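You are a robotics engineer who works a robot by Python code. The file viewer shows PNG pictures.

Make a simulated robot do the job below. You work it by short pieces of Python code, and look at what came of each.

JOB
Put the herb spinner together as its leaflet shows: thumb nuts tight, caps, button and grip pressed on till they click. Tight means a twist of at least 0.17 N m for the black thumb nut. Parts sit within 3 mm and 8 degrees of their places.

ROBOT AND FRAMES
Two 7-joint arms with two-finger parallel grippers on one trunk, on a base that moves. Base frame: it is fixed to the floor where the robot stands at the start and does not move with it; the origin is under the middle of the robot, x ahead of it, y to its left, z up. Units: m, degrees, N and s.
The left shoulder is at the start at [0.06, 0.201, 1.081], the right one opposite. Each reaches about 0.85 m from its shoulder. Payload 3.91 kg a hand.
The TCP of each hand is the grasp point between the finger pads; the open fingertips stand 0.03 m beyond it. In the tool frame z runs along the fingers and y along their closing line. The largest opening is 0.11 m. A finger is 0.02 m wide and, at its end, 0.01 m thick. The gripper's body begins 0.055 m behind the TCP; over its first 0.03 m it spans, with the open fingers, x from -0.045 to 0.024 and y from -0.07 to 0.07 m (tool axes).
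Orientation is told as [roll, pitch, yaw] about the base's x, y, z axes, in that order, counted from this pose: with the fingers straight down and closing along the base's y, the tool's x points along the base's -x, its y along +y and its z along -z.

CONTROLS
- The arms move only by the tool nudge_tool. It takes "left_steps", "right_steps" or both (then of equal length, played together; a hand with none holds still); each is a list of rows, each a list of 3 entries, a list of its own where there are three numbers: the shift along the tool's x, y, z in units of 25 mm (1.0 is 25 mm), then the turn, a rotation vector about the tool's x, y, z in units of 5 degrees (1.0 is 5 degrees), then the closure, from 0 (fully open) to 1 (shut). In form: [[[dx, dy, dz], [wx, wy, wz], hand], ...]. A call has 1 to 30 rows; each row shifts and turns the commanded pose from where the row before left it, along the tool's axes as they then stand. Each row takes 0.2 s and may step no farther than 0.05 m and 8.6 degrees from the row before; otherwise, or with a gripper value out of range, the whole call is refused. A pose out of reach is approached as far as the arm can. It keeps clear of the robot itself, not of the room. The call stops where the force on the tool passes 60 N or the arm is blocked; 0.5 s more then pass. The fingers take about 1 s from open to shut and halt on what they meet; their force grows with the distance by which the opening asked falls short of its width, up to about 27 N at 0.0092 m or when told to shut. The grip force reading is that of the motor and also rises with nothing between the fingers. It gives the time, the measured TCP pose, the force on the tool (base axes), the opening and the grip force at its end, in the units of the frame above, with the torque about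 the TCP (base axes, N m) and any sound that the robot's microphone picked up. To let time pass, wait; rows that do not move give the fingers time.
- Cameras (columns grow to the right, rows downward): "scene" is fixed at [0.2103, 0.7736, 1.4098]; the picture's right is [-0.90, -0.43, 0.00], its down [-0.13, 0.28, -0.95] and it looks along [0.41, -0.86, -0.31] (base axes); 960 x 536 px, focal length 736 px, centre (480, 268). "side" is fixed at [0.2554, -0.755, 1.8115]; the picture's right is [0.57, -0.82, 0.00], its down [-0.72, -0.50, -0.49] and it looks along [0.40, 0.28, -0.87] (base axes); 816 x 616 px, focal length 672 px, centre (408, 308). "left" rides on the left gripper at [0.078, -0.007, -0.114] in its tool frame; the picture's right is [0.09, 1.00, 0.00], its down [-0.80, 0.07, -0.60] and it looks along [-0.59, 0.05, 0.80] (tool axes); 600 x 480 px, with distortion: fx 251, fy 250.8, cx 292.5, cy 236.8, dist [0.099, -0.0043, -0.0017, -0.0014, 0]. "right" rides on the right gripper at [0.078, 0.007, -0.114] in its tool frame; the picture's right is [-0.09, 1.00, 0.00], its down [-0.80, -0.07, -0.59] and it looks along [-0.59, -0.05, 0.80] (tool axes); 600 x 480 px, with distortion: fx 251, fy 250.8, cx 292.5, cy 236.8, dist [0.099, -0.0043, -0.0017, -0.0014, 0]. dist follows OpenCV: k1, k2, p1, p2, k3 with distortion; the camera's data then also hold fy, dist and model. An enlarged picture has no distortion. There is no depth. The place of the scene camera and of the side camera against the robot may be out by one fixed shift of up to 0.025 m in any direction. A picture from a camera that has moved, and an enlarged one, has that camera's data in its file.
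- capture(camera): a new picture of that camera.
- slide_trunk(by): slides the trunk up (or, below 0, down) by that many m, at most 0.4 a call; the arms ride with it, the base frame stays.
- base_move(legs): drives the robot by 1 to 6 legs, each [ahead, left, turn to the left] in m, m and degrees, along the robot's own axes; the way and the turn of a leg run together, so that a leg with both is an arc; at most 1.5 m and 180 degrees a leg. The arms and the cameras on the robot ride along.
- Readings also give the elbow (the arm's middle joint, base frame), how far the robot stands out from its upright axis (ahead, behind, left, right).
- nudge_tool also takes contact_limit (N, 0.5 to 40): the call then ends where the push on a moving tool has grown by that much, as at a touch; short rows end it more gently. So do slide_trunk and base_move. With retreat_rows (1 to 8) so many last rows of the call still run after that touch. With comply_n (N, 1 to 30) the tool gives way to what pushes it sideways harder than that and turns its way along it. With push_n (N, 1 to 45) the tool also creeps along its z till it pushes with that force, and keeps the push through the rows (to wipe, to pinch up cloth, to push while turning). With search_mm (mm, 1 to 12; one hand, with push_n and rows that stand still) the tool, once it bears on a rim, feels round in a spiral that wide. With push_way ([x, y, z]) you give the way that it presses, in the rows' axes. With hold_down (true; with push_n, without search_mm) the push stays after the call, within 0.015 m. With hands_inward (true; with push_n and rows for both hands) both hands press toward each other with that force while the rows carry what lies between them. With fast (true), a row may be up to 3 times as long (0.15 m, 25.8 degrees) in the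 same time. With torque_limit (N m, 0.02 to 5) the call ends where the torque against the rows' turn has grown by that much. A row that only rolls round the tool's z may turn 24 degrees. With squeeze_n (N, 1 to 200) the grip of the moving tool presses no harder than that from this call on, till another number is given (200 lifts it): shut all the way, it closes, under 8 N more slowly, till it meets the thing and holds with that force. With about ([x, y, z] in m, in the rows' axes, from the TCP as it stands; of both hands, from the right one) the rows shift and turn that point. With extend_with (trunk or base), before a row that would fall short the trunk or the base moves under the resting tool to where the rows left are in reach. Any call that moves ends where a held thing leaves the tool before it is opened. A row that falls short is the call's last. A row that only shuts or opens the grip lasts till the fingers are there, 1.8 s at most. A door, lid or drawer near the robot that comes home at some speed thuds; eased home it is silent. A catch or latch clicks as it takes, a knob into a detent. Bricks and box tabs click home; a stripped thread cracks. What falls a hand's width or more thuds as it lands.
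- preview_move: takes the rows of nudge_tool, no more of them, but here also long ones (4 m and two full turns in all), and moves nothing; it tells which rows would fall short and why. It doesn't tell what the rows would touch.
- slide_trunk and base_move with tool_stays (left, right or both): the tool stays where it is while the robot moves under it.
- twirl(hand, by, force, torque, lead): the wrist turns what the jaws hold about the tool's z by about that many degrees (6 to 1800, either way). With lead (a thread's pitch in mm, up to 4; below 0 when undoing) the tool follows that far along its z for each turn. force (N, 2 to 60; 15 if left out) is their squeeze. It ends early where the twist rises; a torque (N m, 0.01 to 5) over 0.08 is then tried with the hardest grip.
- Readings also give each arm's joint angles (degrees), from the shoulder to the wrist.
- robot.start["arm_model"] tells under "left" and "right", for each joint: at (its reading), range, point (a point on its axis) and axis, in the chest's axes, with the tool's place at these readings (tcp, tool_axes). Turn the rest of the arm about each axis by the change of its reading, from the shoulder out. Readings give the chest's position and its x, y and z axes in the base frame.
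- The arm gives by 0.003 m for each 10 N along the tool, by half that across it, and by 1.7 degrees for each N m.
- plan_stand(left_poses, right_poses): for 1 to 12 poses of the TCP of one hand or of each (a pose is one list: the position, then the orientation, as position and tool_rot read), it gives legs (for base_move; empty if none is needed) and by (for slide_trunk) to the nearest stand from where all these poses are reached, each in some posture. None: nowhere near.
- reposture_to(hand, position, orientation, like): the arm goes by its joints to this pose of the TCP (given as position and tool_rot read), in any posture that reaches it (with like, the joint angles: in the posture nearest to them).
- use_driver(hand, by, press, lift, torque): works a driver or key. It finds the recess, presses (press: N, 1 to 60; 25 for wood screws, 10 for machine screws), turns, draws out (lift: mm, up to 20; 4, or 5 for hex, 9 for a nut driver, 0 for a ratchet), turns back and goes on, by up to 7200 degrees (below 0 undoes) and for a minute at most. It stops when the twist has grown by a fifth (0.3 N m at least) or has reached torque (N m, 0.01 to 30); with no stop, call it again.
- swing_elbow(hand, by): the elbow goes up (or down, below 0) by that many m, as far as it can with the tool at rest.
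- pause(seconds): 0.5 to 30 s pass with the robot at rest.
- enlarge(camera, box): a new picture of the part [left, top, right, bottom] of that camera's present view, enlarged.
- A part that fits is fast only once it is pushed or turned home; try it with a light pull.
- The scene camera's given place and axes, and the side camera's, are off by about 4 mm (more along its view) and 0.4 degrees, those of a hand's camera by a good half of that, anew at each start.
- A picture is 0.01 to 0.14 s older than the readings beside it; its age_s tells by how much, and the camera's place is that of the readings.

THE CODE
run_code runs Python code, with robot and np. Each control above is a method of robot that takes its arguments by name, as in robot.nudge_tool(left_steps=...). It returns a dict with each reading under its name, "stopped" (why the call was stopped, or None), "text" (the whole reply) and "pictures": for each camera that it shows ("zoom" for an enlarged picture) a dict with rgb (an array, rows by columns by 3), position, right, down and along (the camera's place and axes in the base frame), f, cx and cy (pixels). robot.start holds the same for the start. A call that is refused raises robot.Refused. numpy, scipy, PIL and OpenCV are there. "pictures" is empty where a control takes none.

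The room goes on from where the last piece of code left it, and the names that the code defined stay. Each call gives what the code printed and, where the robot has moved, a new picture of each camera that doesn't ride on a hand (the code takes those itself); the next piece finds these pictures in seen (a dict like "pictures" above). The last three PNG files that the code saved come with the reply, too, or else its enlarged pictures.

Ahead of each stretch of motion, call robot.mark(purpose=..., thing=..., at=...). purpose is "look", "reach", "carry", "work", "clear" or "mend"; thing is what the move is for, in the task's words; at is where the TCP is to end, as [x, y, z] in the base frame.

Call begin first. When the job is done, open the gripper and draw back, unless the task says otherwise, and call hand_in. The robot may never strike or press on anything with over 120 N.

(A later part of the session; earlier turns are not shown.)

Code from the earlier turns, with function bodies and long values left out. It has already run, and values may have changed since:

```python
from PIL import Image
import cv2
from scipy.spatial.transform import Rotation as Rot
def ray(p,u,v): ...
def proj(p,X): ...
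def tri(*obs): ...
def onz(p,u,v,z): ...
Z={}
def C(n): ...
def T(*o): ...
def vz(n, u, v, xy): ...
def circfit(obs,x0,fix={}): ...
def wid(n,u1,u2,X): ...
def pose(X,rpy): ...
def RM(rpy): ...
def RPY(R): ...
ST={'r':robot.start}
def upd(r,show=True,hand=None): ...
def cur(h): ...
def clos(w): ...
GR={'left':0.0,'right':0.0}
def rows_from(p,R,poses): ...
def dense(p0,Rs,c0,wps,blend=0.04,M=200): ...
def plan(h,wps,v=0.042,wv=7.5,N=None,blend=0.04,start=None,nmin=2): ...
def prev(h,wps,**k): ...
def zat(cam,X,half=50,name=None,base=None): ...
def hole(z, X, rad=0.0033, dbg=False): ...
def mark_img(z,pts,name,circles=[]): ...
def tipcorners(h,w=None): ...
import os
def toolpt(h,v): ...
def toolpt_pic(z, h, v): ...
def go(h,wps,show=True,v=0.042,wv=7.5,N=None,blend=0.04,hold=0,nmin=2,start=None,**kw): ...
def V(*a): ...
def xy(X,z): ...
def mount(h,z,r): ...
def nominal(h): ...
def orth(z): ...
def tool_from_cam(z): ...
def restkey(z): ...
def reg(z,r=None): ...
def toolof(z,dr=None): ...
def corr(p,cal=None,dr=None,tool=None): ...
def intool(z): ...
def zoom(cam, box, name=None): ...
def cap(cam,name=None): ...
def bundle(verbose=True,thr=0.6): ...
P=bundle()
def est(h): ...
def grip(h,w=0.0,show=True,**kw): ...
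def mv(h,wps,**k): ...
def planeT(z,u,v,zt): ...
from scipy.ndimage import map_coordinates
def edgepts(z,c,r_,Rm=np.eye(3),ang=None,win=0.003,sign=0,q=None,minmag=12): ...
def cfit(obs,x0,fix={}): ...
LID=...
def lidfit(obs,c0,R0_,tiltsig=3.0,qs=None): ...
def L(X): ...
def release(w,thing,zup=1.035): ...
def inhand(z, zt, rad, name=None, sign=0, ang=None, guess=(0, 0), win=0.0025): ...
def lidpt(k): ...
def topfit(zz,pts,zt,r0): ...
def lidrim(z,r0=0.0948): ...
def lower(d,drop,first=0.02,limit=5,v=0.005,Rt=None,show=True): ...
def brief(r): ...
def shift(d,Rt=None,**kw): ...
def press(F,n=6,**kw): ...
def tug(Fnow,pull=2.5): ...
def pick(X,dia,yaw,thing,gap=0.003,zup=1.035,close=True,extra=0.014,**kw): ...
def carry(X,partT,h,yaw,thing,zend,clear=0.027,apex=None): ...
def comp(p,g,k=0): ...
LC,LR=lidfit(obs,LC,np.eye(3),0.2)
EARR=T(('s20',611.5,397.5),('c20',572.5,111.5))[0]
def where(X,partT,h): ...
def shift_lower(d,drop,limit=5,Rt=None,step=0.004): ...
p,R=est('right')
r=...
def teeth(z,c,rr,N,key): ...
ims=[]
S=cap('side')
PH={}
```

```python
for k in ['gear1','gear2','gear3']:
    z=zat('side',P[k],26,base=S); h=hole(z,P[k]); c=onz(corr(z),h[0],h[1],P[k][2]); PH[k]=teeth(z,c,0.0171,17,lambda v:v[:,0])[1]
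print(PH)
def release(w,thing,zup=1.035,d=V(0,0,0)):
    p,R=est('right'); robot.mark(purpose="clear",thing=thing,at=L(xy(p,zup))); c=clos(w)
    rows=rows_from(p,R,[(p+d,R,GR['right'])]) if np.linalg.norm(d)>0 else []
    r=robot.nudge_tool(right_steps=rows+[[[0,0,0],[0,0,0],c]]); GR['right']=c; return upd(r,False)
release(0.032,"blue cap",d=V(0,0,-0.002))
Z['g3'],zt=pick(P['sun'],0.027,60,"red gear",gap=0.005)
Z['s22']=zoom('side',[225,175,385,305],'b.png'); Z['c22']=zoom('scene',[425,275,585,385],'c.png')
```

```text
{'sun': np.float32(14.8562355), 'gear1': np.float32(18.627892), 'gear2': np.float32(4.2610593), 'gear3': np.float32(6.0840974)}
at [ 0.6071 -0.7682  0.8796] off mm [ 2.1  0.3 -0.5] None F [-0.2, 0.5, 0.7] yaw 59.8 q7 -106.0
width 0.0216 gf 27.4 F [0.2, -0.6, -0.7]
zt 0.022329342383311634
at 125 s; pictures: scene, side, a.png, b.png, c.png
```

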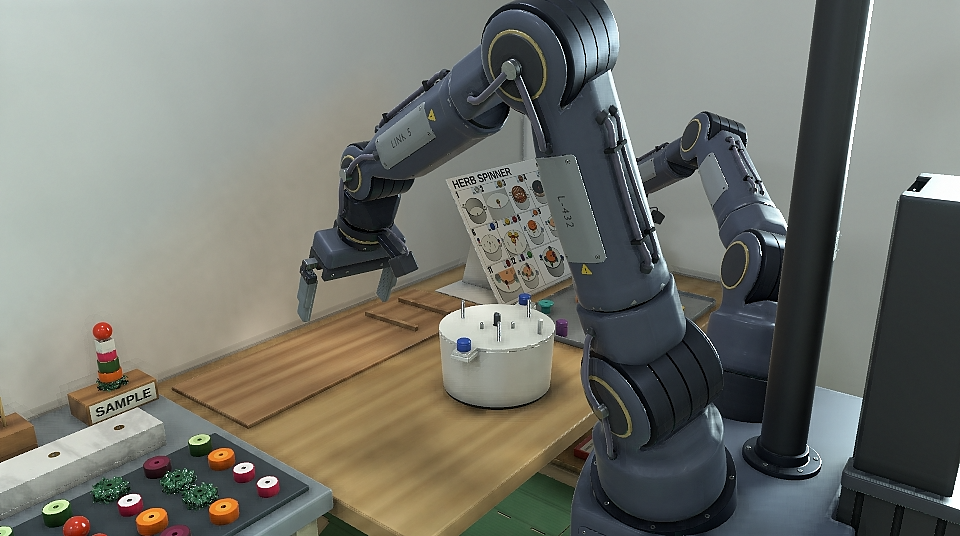

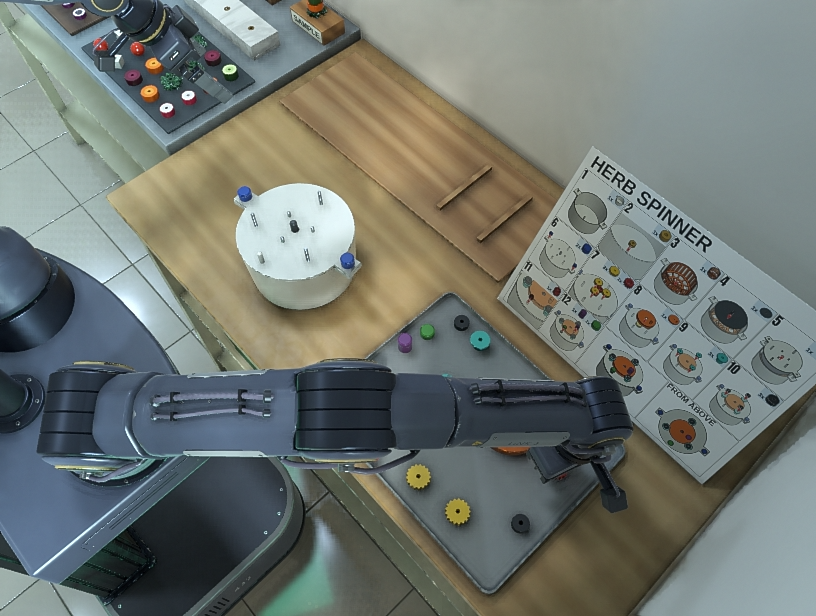

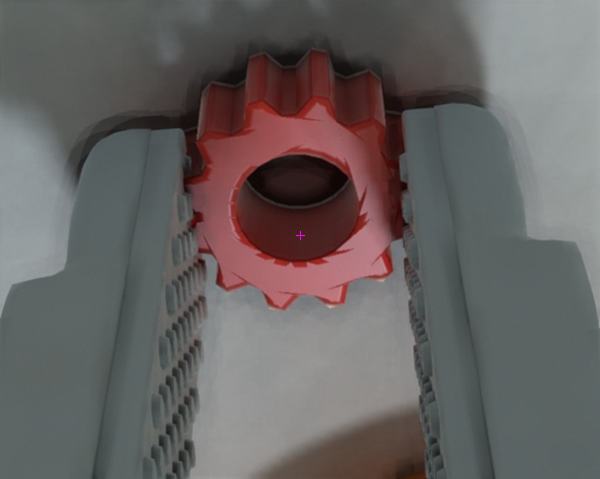

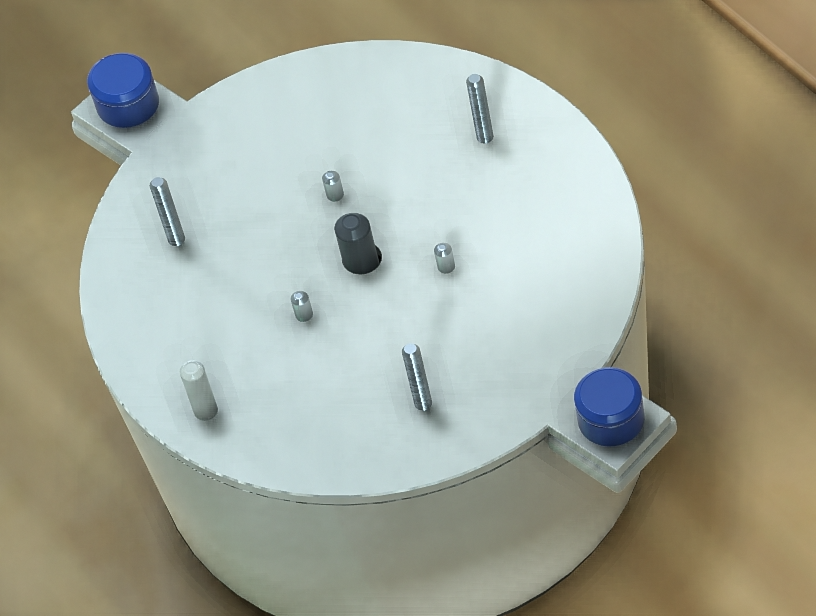

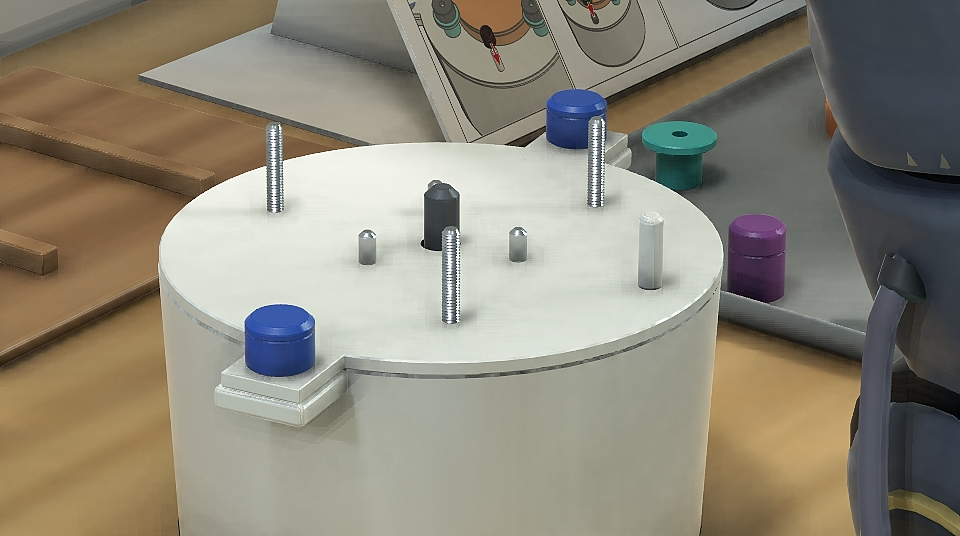

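```python
obs=[('c22','studA',451,228.5),('c22','studB',274.5,124),('c22','studC',597,118),('c22','pinA',518,229),('c22','pinB',367.5,231.5),('c22','pinC',435,182),('c22','post',652,215),
     ('s22','studB',475,78.5),('s22','studC',410.5,349),('s22','studA',157.5,182.5),('s22','pinC',442.5,247),('s22','pinB',330.5,175),('s22','pinA',300,295.5),('s22','post',192,368.5)]
LC,LR=lidfit(obs,LC,np.eye(3),0.2); SH=T(('s22',350.5,221.5),('c22',441.5,186))[0]; print(SH)
partT=topfit(Z['g3'],[(237,212),(360,204),(297,155),(300,262),(254,173),(341,168),(257,249),(343,243)],zt,0.0065)
Z['h3'],dl,bot=carry(SH,partT,0.012,60,"red gear",0.954,clear=0.004)
cap('right','b.png');
```

```text
lid [ 0.6761 -0.2354  0.9488] [ 0.05  0.03 -2.32] res [-0.1 -0.  -0.3  0.  -0.3  0.2 -0.1 -0.2 -0.2 -0.2  0.2 -0.3  0.   0.  -0.2  0.2  0.  -0.1  0.4  0.1 -0.   0.1  0.   0.1 -0.2  0.  -0.3  0.3]
[ 0.6754 -0.2349  0.9701]
in hand (array([0.003 , 0.0001, 0.0223, 0.0063]), 0.08, 8, 8)
None w 0.0216 rot [-0.2, 0.0, 59.9] q7 -27.0 lid fit [ 1.3  0.7 -1. ] (0.09, 112, 129)
pin-part mm [ 1.8 -1.  -1.5]
at 130 s; pictures: scene, side, a.png, b.png
```

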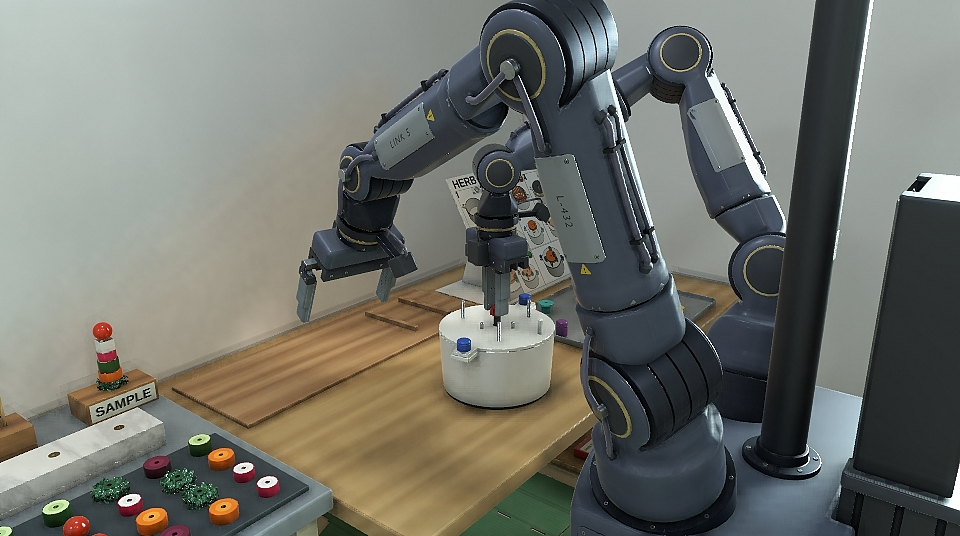

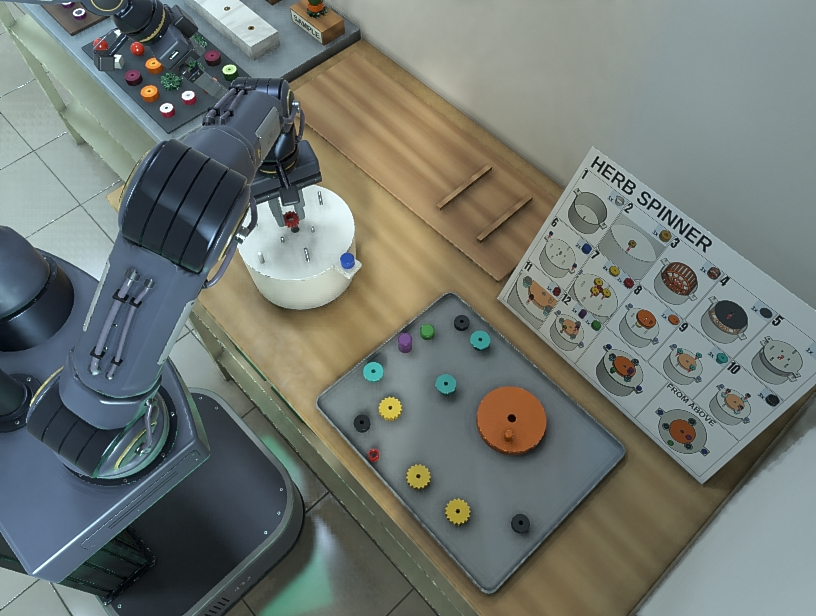

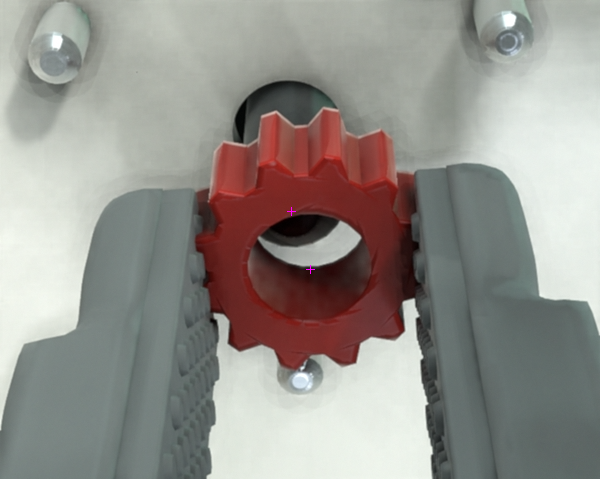

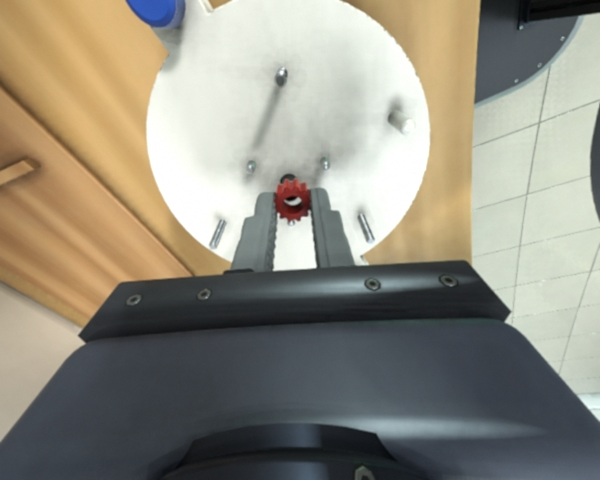

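```python
r=shift_lower(V(0.0018,-0.001,0),0.0228)
e=where(SH,partT,0.012); p,R=est('right'); zat('right',p+R@partT,50,'a.png');
```

```text
went [  1.3   0.1 -20. ] F [-0.7, -2.1, 2.7] M [-0.01, 0.01, 0.03] stop:  None
lid fit [ 1.4  1.3 -0.4] (0.08, 101, 110) pin tip - part bottom mm [ 0.6 -0.3 19.1]
at 132 s; pictures: scene, side, a.png
```

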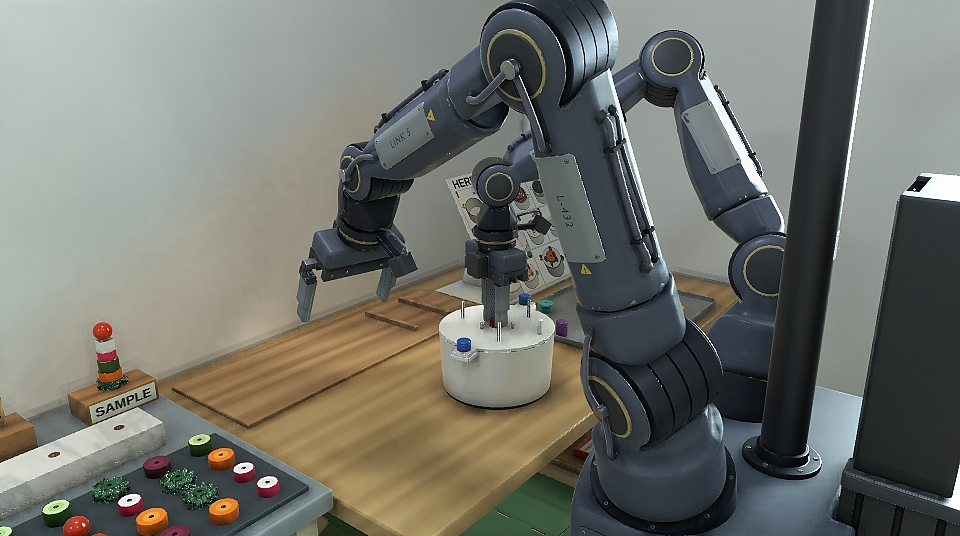

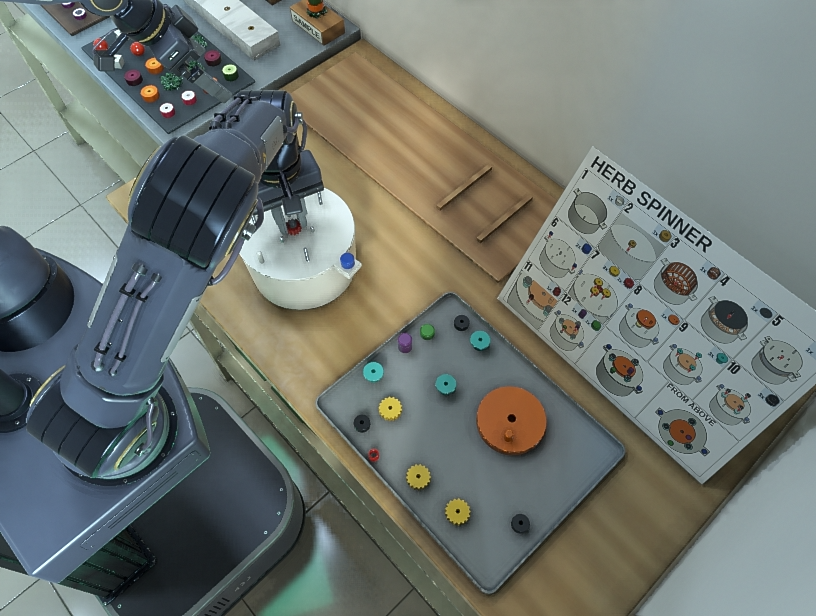

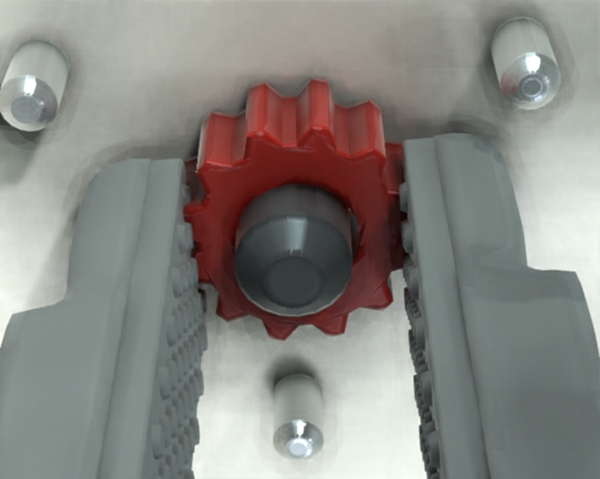

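```python
release(0.030,"red gear")
Z['g4'],zt=pick(P['gear3'],0.034,35,"yellow gear",gap=0.0025,extra=0.014)
def meshyaw(gear,pin,ypick,ywant):
    al=np.degrees(np.arctan2(*(lidpt(pin)-LC)[1::-1])); T_=360/17; s=((al-PH['sunlid'])%30)/30
    ph=al+180-(0.5-s)*T_; y=ypick+ph-PH[gear]; return float(y+np.round((ywant-y)/T_)*T_)
S=cap('side'); z=zat('side',xy(SH,0.961),30,base=S); n,PH['sunlid']=teeth(z,xy(SH,0.9608),0.0122,12,lambda v:v[:,0]-v[:,2]); print(n,PH['sunlid'])
Z['c23']=zoom('scene',[455,290,545,345],'b.png')
```

```text
at [ 0.4759 -0.6807  0.8792] off mm [ 4.1 -0.8  1.6] None F [-0.4, 0.6, -0.4] yaw 35.4 q7 -87.9
width 0.0311 gf 26.4 F [-0.4, -1.1, 0.2]
zt 0.022073543329772627
12 12.843392
at 138 s; pictures: scene, side, a.png, b.png
```

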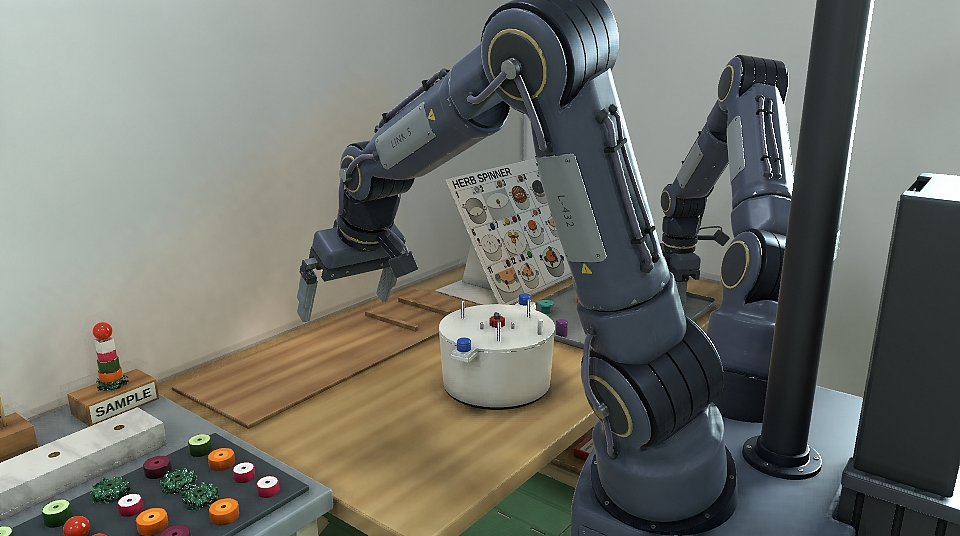

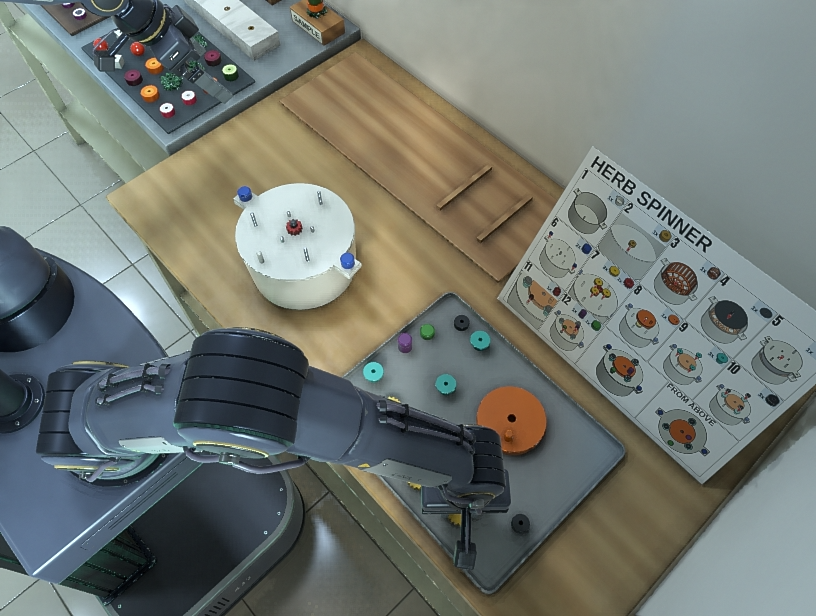

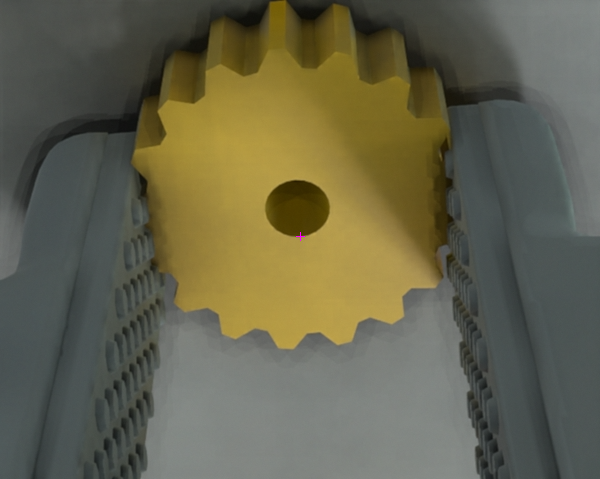

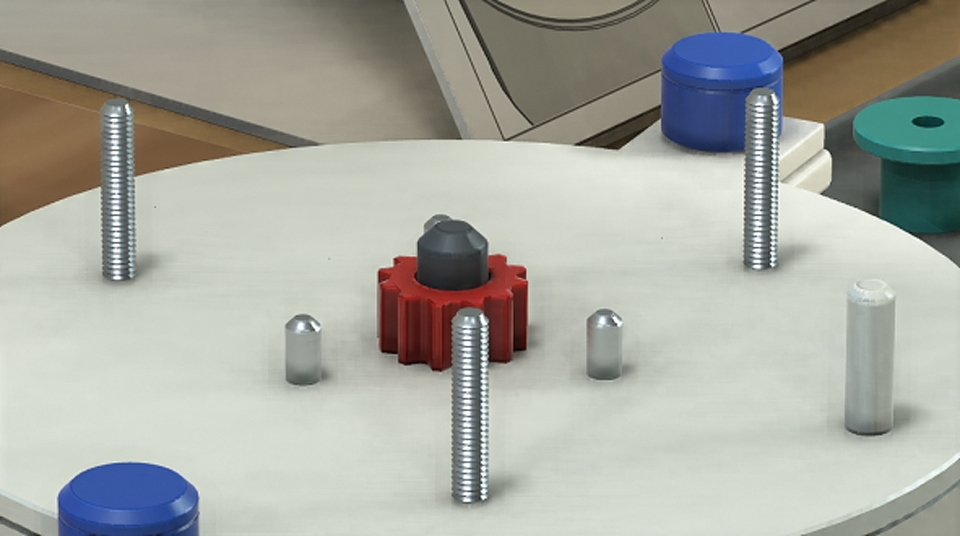

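```python
REF={'z':Z['s22'],'pts':{'studB':(475,78.5),'studC':(410.5,349),'studA':(157.5,182.5),'post':(192,368.5),'capL':(120,76),'capR':(608,392)},'LC':LC.copy(),'LR':LR.copy()}
def relid(keys=('studA','studB','studC','post'),show=True):
    global LC,LR
    z=zoom('side',[225,175,385,305]); q=corr(z); g0=cv2.cvtColor(REF['z']['rgb'],cv2.COLOR_RGB2GRAY).astype(np.float32); g1=cv2.cvtColor(z['rgb'],cv2.COLOR_RGB2GRAY).astype(np.float32)
    A=[];B=[]
    for k in keys:
        u,v=REF['pts'][k]; ui,vi=int(u),int(v); n=38 if k.startswith('cap') else 14; m=30
        if vi-n-m<0 or ui-n-m<0: m=min(vi-n,ui-n)
        t=g0[vi-n:vi+n+1,ui-n:ui+n+1]; s=g1[vi-n-m:vi+n+m+1,ui-n-m:ui+n+m+1]; c=cv2.matchTemplate(s,t,cv2.TM_CCOEFF_NORMED); j,i=np.unravel_index(np.argmax(c),c.shape)
        if c[j,i]<0.8 or min(i,j)<1 or max(i,j)>2*m-1: continue
        du=i-m+0.5*(c[j,i-1]-c[j,i+1])/(c[j,i-1]-2*c[j,i]+c[j,i+1]); dv=j-m+0.5*(c[j-1,i]-c[j+1,i])/(c[j-1,i]-2*c[j,i]+c[j+1,i])
        zz=0.963 if k.startswith('cap') else 0.9488+LID[k][2]; A.append(onz(q,u,v,zz)[:2]); B.append(onz(q,u+du,v+dv,zz)[:2])
    if len(A)<2: print('relid: too few'); return
    A=np.array(A);B=np.array(B); a=A-A.mean(0); b=B-B.mean(0); th_=np.arctan2((a[:,0]*b[:,1]-a[:,1]*b[:,0]).sum(),(a*b).sum()); Q=Rot.from_euler('z',th_).as_matrix()
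    LC=Q@(REF['LC']-np.r_[A.mean(0),0])+np.r_[B.mean(0),0]; LR=Q@REF['LR']
    if show: print('lid',LC,round(np.degrees(np.arctan2(LR[1,0],LR[0,0])),2),'n',len(A),'res',np.round(np.abs(a@Q[:2,:2].T-b).max()*1000,2))
relid()
print(cfit([(C('r2gear1'),[(85,187),(466,181),(262,407),(325,407),(101,265),(462,245),(91,118),(443,110),(140,333),(441,308),(197,382),(382,384),(122,52),(402,47)])],[0.5438,-0.5122,0.8566,0.018],{'z':0.8566}))
tips=[(278,53),(338,56),(389,78),(219,66),(168,100),(178,308),(228,335),(287,348),(346,342),(398,320),(438,282)]
print(cfit([(intool(Z['g4']),tips)],[0,0,zt,0.018],{'z':zt}))
print(planeT(Z['g4'],297.5,208.5,zt))
```

```text
lid [ 0.676  -0.2347  0.9488] -2.34 n 4 res 0.11
(array([ 0.5435, -0.5124,  0.8566,  0.0183]), 0.3, 14, 14)
(array([ 0.0031, -0.0002,  0.0221,  0.0174]), 0.11, 11, 11)
[0.0033 0.     0.0221]
at 138 s; pictures: 351_zoom.png
```

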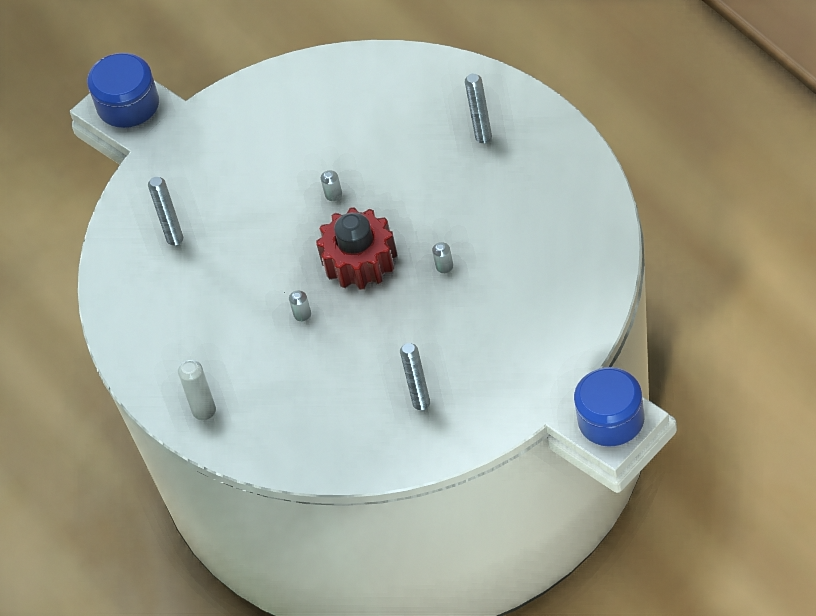

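```python
def holeT(zz,zt,rad=0.0034):
    # hole of the held part, found near the tool's axis, in the tool frame
    p,R=toolof(zz); best=None
    for dx in (0,0.002,-0.002,0.004,-0.004):
        h=hole(zz,p+R@V(dx,0,zt),rad)
        if h and abs(h[2]-rad*1000)<0.6 and (best is None or abs(h[2]-rad*940)<abs(best[2]-rad*940)): best=h
    print('hole px',np.round(best,1)); return planeT(zz,best[0],best[1],zt)
partT=planeT(Z['g4'],297.5,208.5,zt+0.0008); print(partT,holeT(Z['g4'],zt+0.0008))
y=meshyaw('gear3','pinB',35.4,58); print(y)
Z['h4'],dl,bot=carry(lidpt('pinB'),partT,0.012,y,"yellow gear",0.949,clear=0.006)
mark_img(Z['h4'],[lidpt(k)+dl for k in LID]+[bot],'a.png')
```

```text
hole px [297.1 207.7   3.2]
[0.0028 0.     0.0229] [ 0.0029 -0.      0.0229]
55.139674673385684
None w 0.0311 rot [-0.1, 0.3, 55.3] q7 -20.7 lid fit [ 0.4 -0.6  0. ] (0.08, 104, 107)
pin-part mm [ 0.2 -2.4 -4.6]
at 143 s; pictures: scene, side, a.png
```

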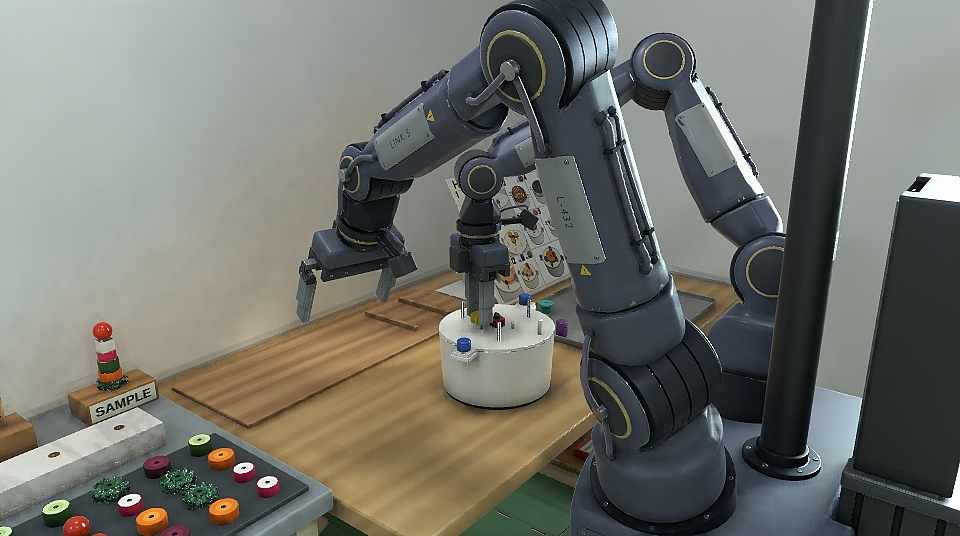

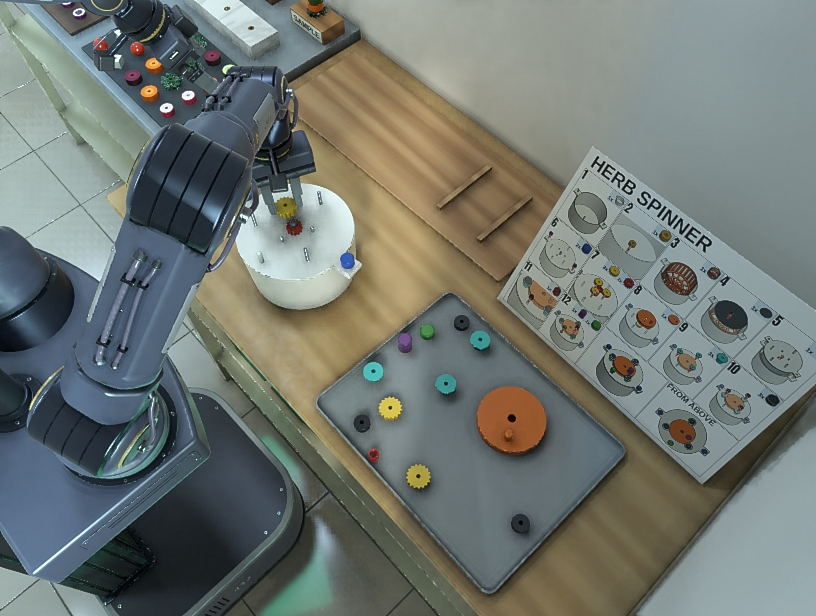

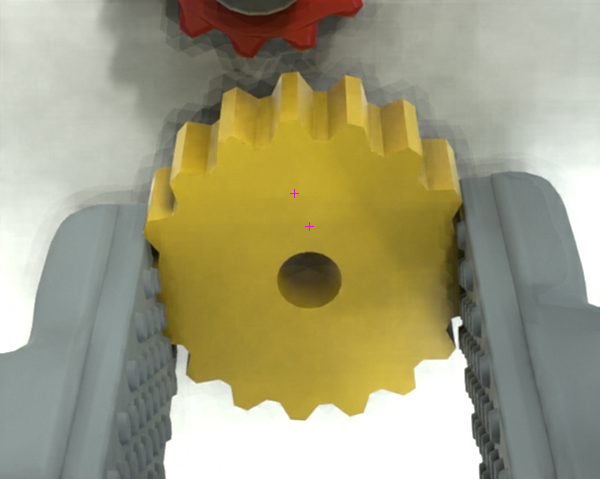

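```python
def sidecheck(X,bot,h,dl,rad=0.0034):
    top=bot-dl+V(0,0,h); z=zat('side',top,30); hh=hole(z,top,rad)
    if hh and abs(hh[2]-rad*940)<0.5:
        e=X-onz(corr(z),hh[0],hh[1],top[2]); print('side cam: pin-part mm',np.round(e[:2]*1000,1)); return e
    print('side cam: hole not seen',hh)
X=lidpt('pinB'); e=X+dl-bot; e2=sidecheck(X,bot,0.012,dl)
if e2 is not None and np.linalg.norm((e-e2)[:2])<0.002: e=xy((e+e2)/2,e[2])
r=shift_lower(e,-e[2]+0.0112+0.001)
e=where(X,partT,0.012); p,R=est('right'); zat('right',p+R@partT,50,'a.png');
```

```text
side cam: pin-part mm [ 0.7 -1.9]
went [ 0.1 -2.1 -5.7] F [0.8, -0.1, -0.9] M [0.01, -0.02, 0.01] stop: stopped in row 5 (ri None
lid fit [ 1.3 -0.3 -0.8] (0.07, 103, 105) pin tip - part bottom mm [ 0.8 -0.2  0.3]
at 144 s; pictures: scene, side, a.png
```

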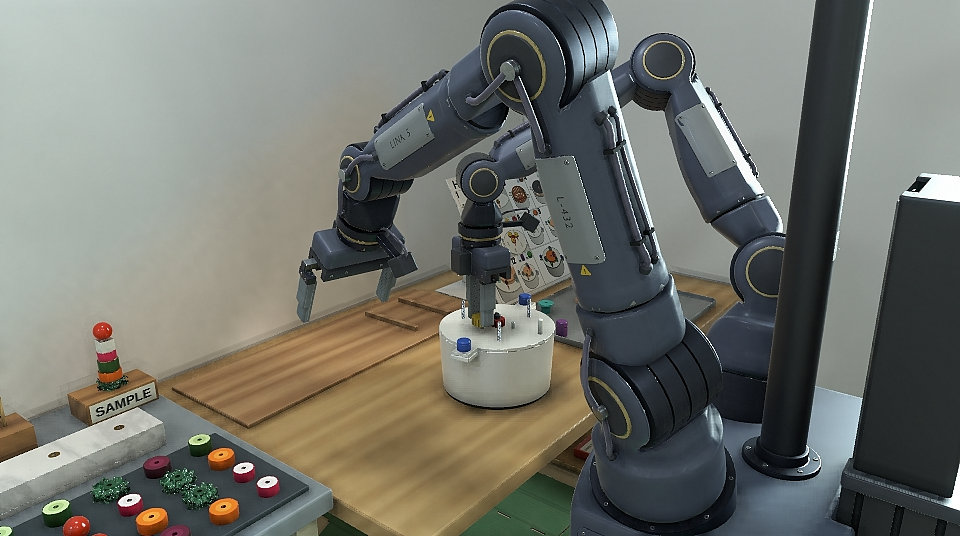

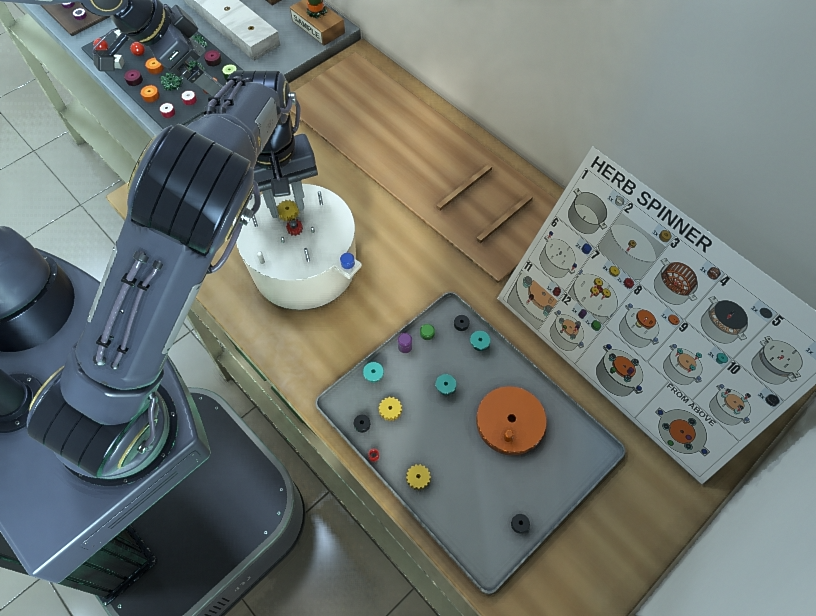

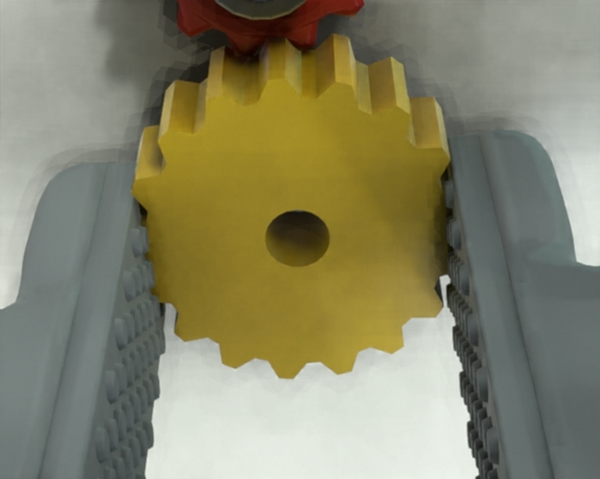

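```python
p,R=est('right'); dl=lidrim(cap('right'))[0][:3]-LC; bot=p+R@(partT+V(0,0,0.012)); e2=sidecheck(X,bot,0.012,dl)
r=shift_lower(V(0.0009,0,0),0.012,limit=8)
e=where(X,partT,0.012); p,R=est('right'); zat('right',p+R@partT,50,'a.png');
```

```text
side cam: pin-part mm [1.3 1.2]
went [ 0.8 -0.4 -9.4] F [-0.1, 1.0, -0.2] M [0.06, -0.03, 0.02] stop: stopped in row 5 (ri None
lid fit [ 1.6 -0.1 -0.2] (0.08, 100, 105) pin tip - part bottom mm [ 0.3  0.4 10.3]
at 146 s; pictures: scene, side, a.png
```

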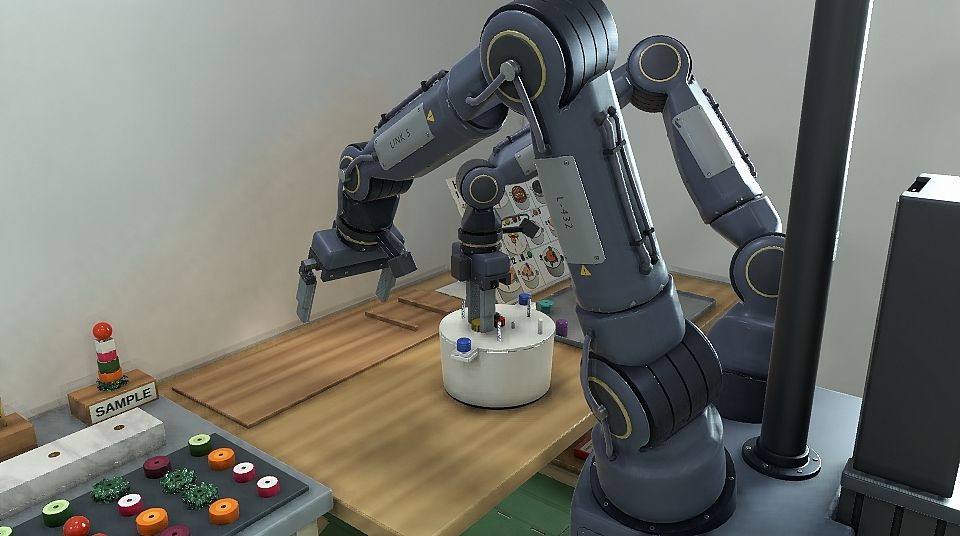

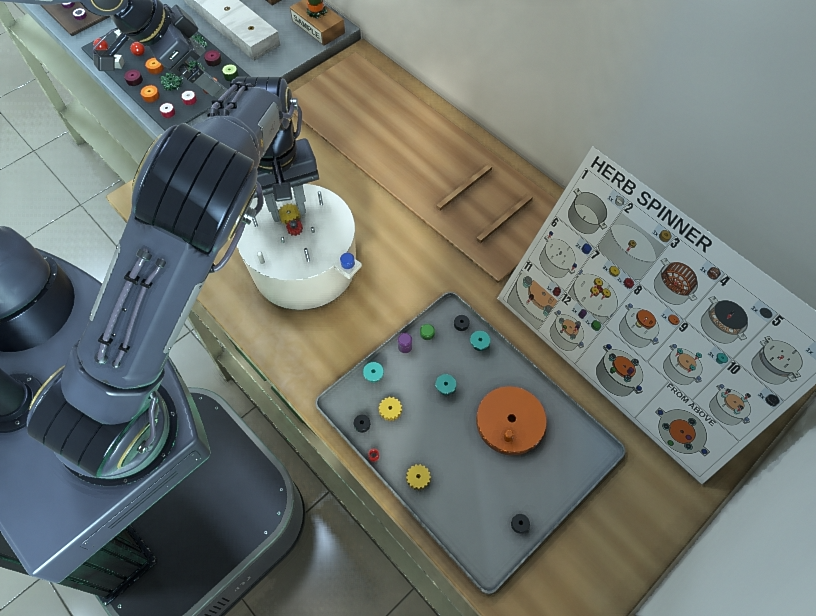

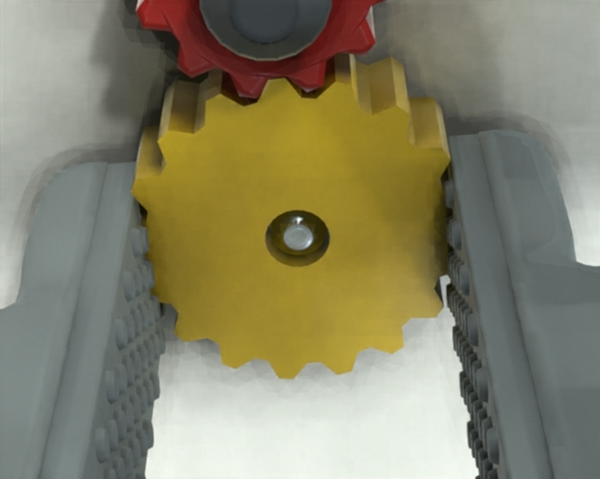

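```python
release(0.040,"yellow gear")
Z['g5'],zt=pick(P['gear2']+V(-0.002,0,0),0.034,15,"yellow gear",gap=0.002,extra=0.014)
ypick=ST['r']['right_tool_rot'][2]; partT=holeT(Z['g5'],zt+0.001); print(partT)
relid(); y=meshyaw('gear2','pinA',ypick,0); print(y)
assert abs(ST['r']['right_grip_width']-0.031)<0.002
X=lidpt('pinA'); Z['h5'],dl,bot=carry(X,partT,0.012,y,"yellow gear",0.949,clear=0.005)
e=X+dl-bot; e2=sidecheck(X,bot,0.012,dl)
mark_img(Z['h5'],[lidpt(k)+dl for k in LID]+[bot+V(0,0,0.012)],'a.png')
```

```text
at [ 0.4779 -0.6065  0.8782] off mm [-1.2 -0.1  1.1] None F [0.4, 0.8, 0.3] yaw 14.7 q7 -57.6
width 0.031 gf 27.3 F [0.3, 0.3, 2.3]
zt 0.021853703205816477
hole px [294.8 180.2   3.5]
[0.0062 0.     0.0229]
lid [ 0.6758 -0.236   0.9488] -2.36 n 4 res 0.17
7.965834189711359
None w 0.031 rot [-0.2, 0.3, 8.3] q7 22.5 lid fit [ 1.4 -0.  -0.3] (0.09, 104, 117)
pin-part mm [ 4.1 -1.1 -4. ]
side cam: hole not seen (405.2434250764526, 282.1072135276129, np.float64(4.42684044126643))
at 157 s; pictures: scene, side, a.png
```

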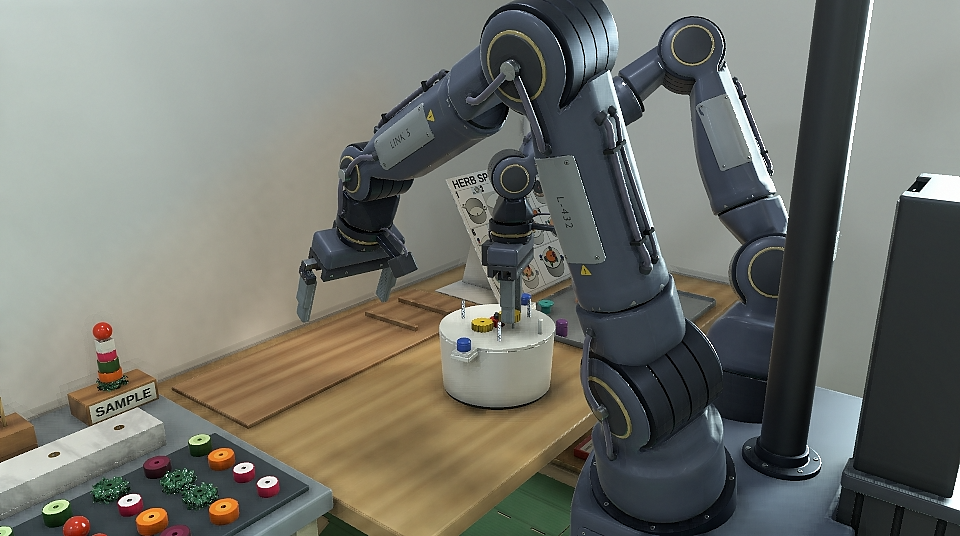

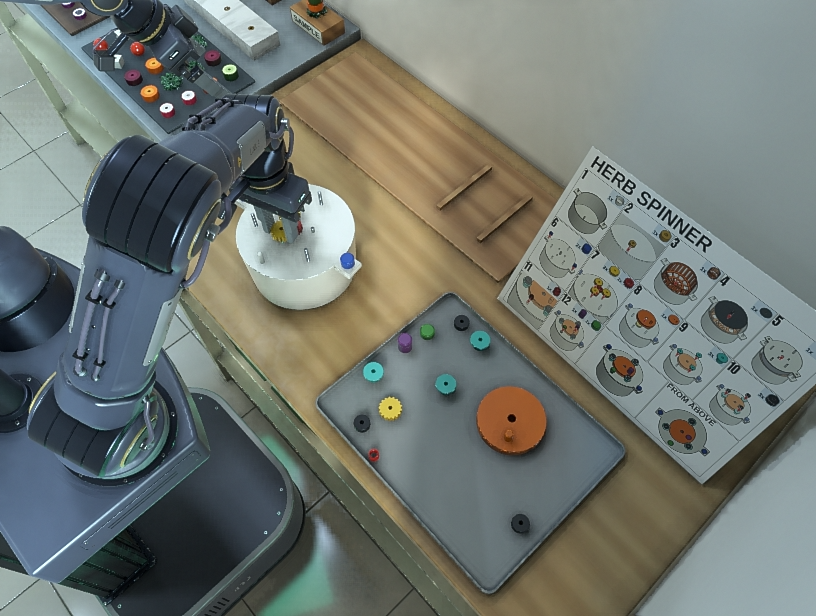

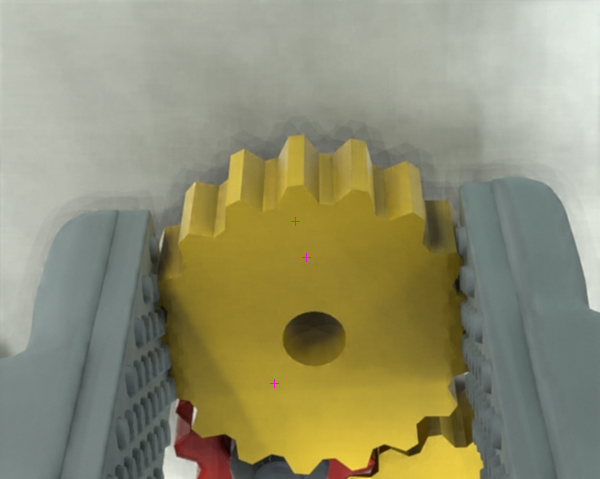

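```python
partT=planeT(Z['h5'],314.5,338.5,zt+0.001); print(partT)
e=where(X,partT,0.012)
Image.fromarray(Z['g5']['rgb']).save('a.png'); Z['c24']=zoom('scene',[465,290,555,345]); p,R=est('right'); mark_img(Z['c24'],[X,p+R@partT-dl],'b.png',[(p+R@partT-dl,0.0175)])
```

```text
[-0.0035 -0.      0.0229]
lid fit [ 1.4 -0.1 -0.6] (0.08, 105, 118) pin tip - part bottom mm [-5.5 -2.5 -4.2]
at 157 s; pictures: a.png, b.png
```

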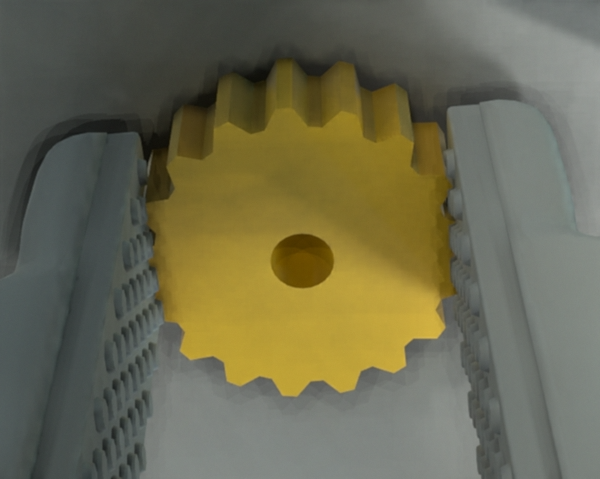

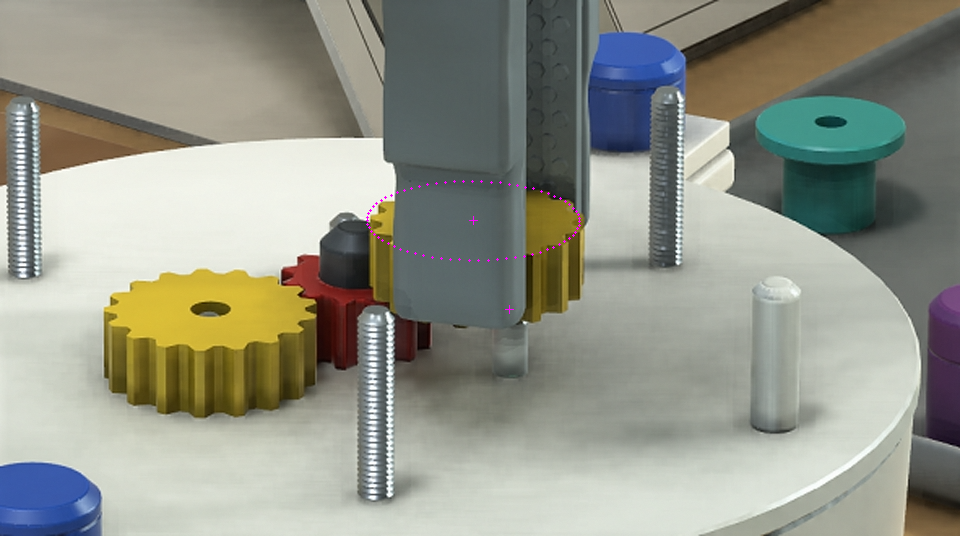

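```python
r=shift_lower(V(-0.0051,-0.0023,0),0.0162,limit=8)
e=where(X,partT,0.012); p,R=est('right'); zat('right',p+R@partT,50,'a.png');
```

```text
went [ -4.4  -2.1 -15.4] F [-0.8, 0.7, 1.4] M [-0.01, 0.05, 0.03] stop: stopped in row 6 (ri None
lid fit [ 1.8  0.4 -1. ] (0.21, 80, 109) pin tip - part bottom mm [-0.7 -0.  10.7]
at 159 s; pictures: scene, side, a.png
```

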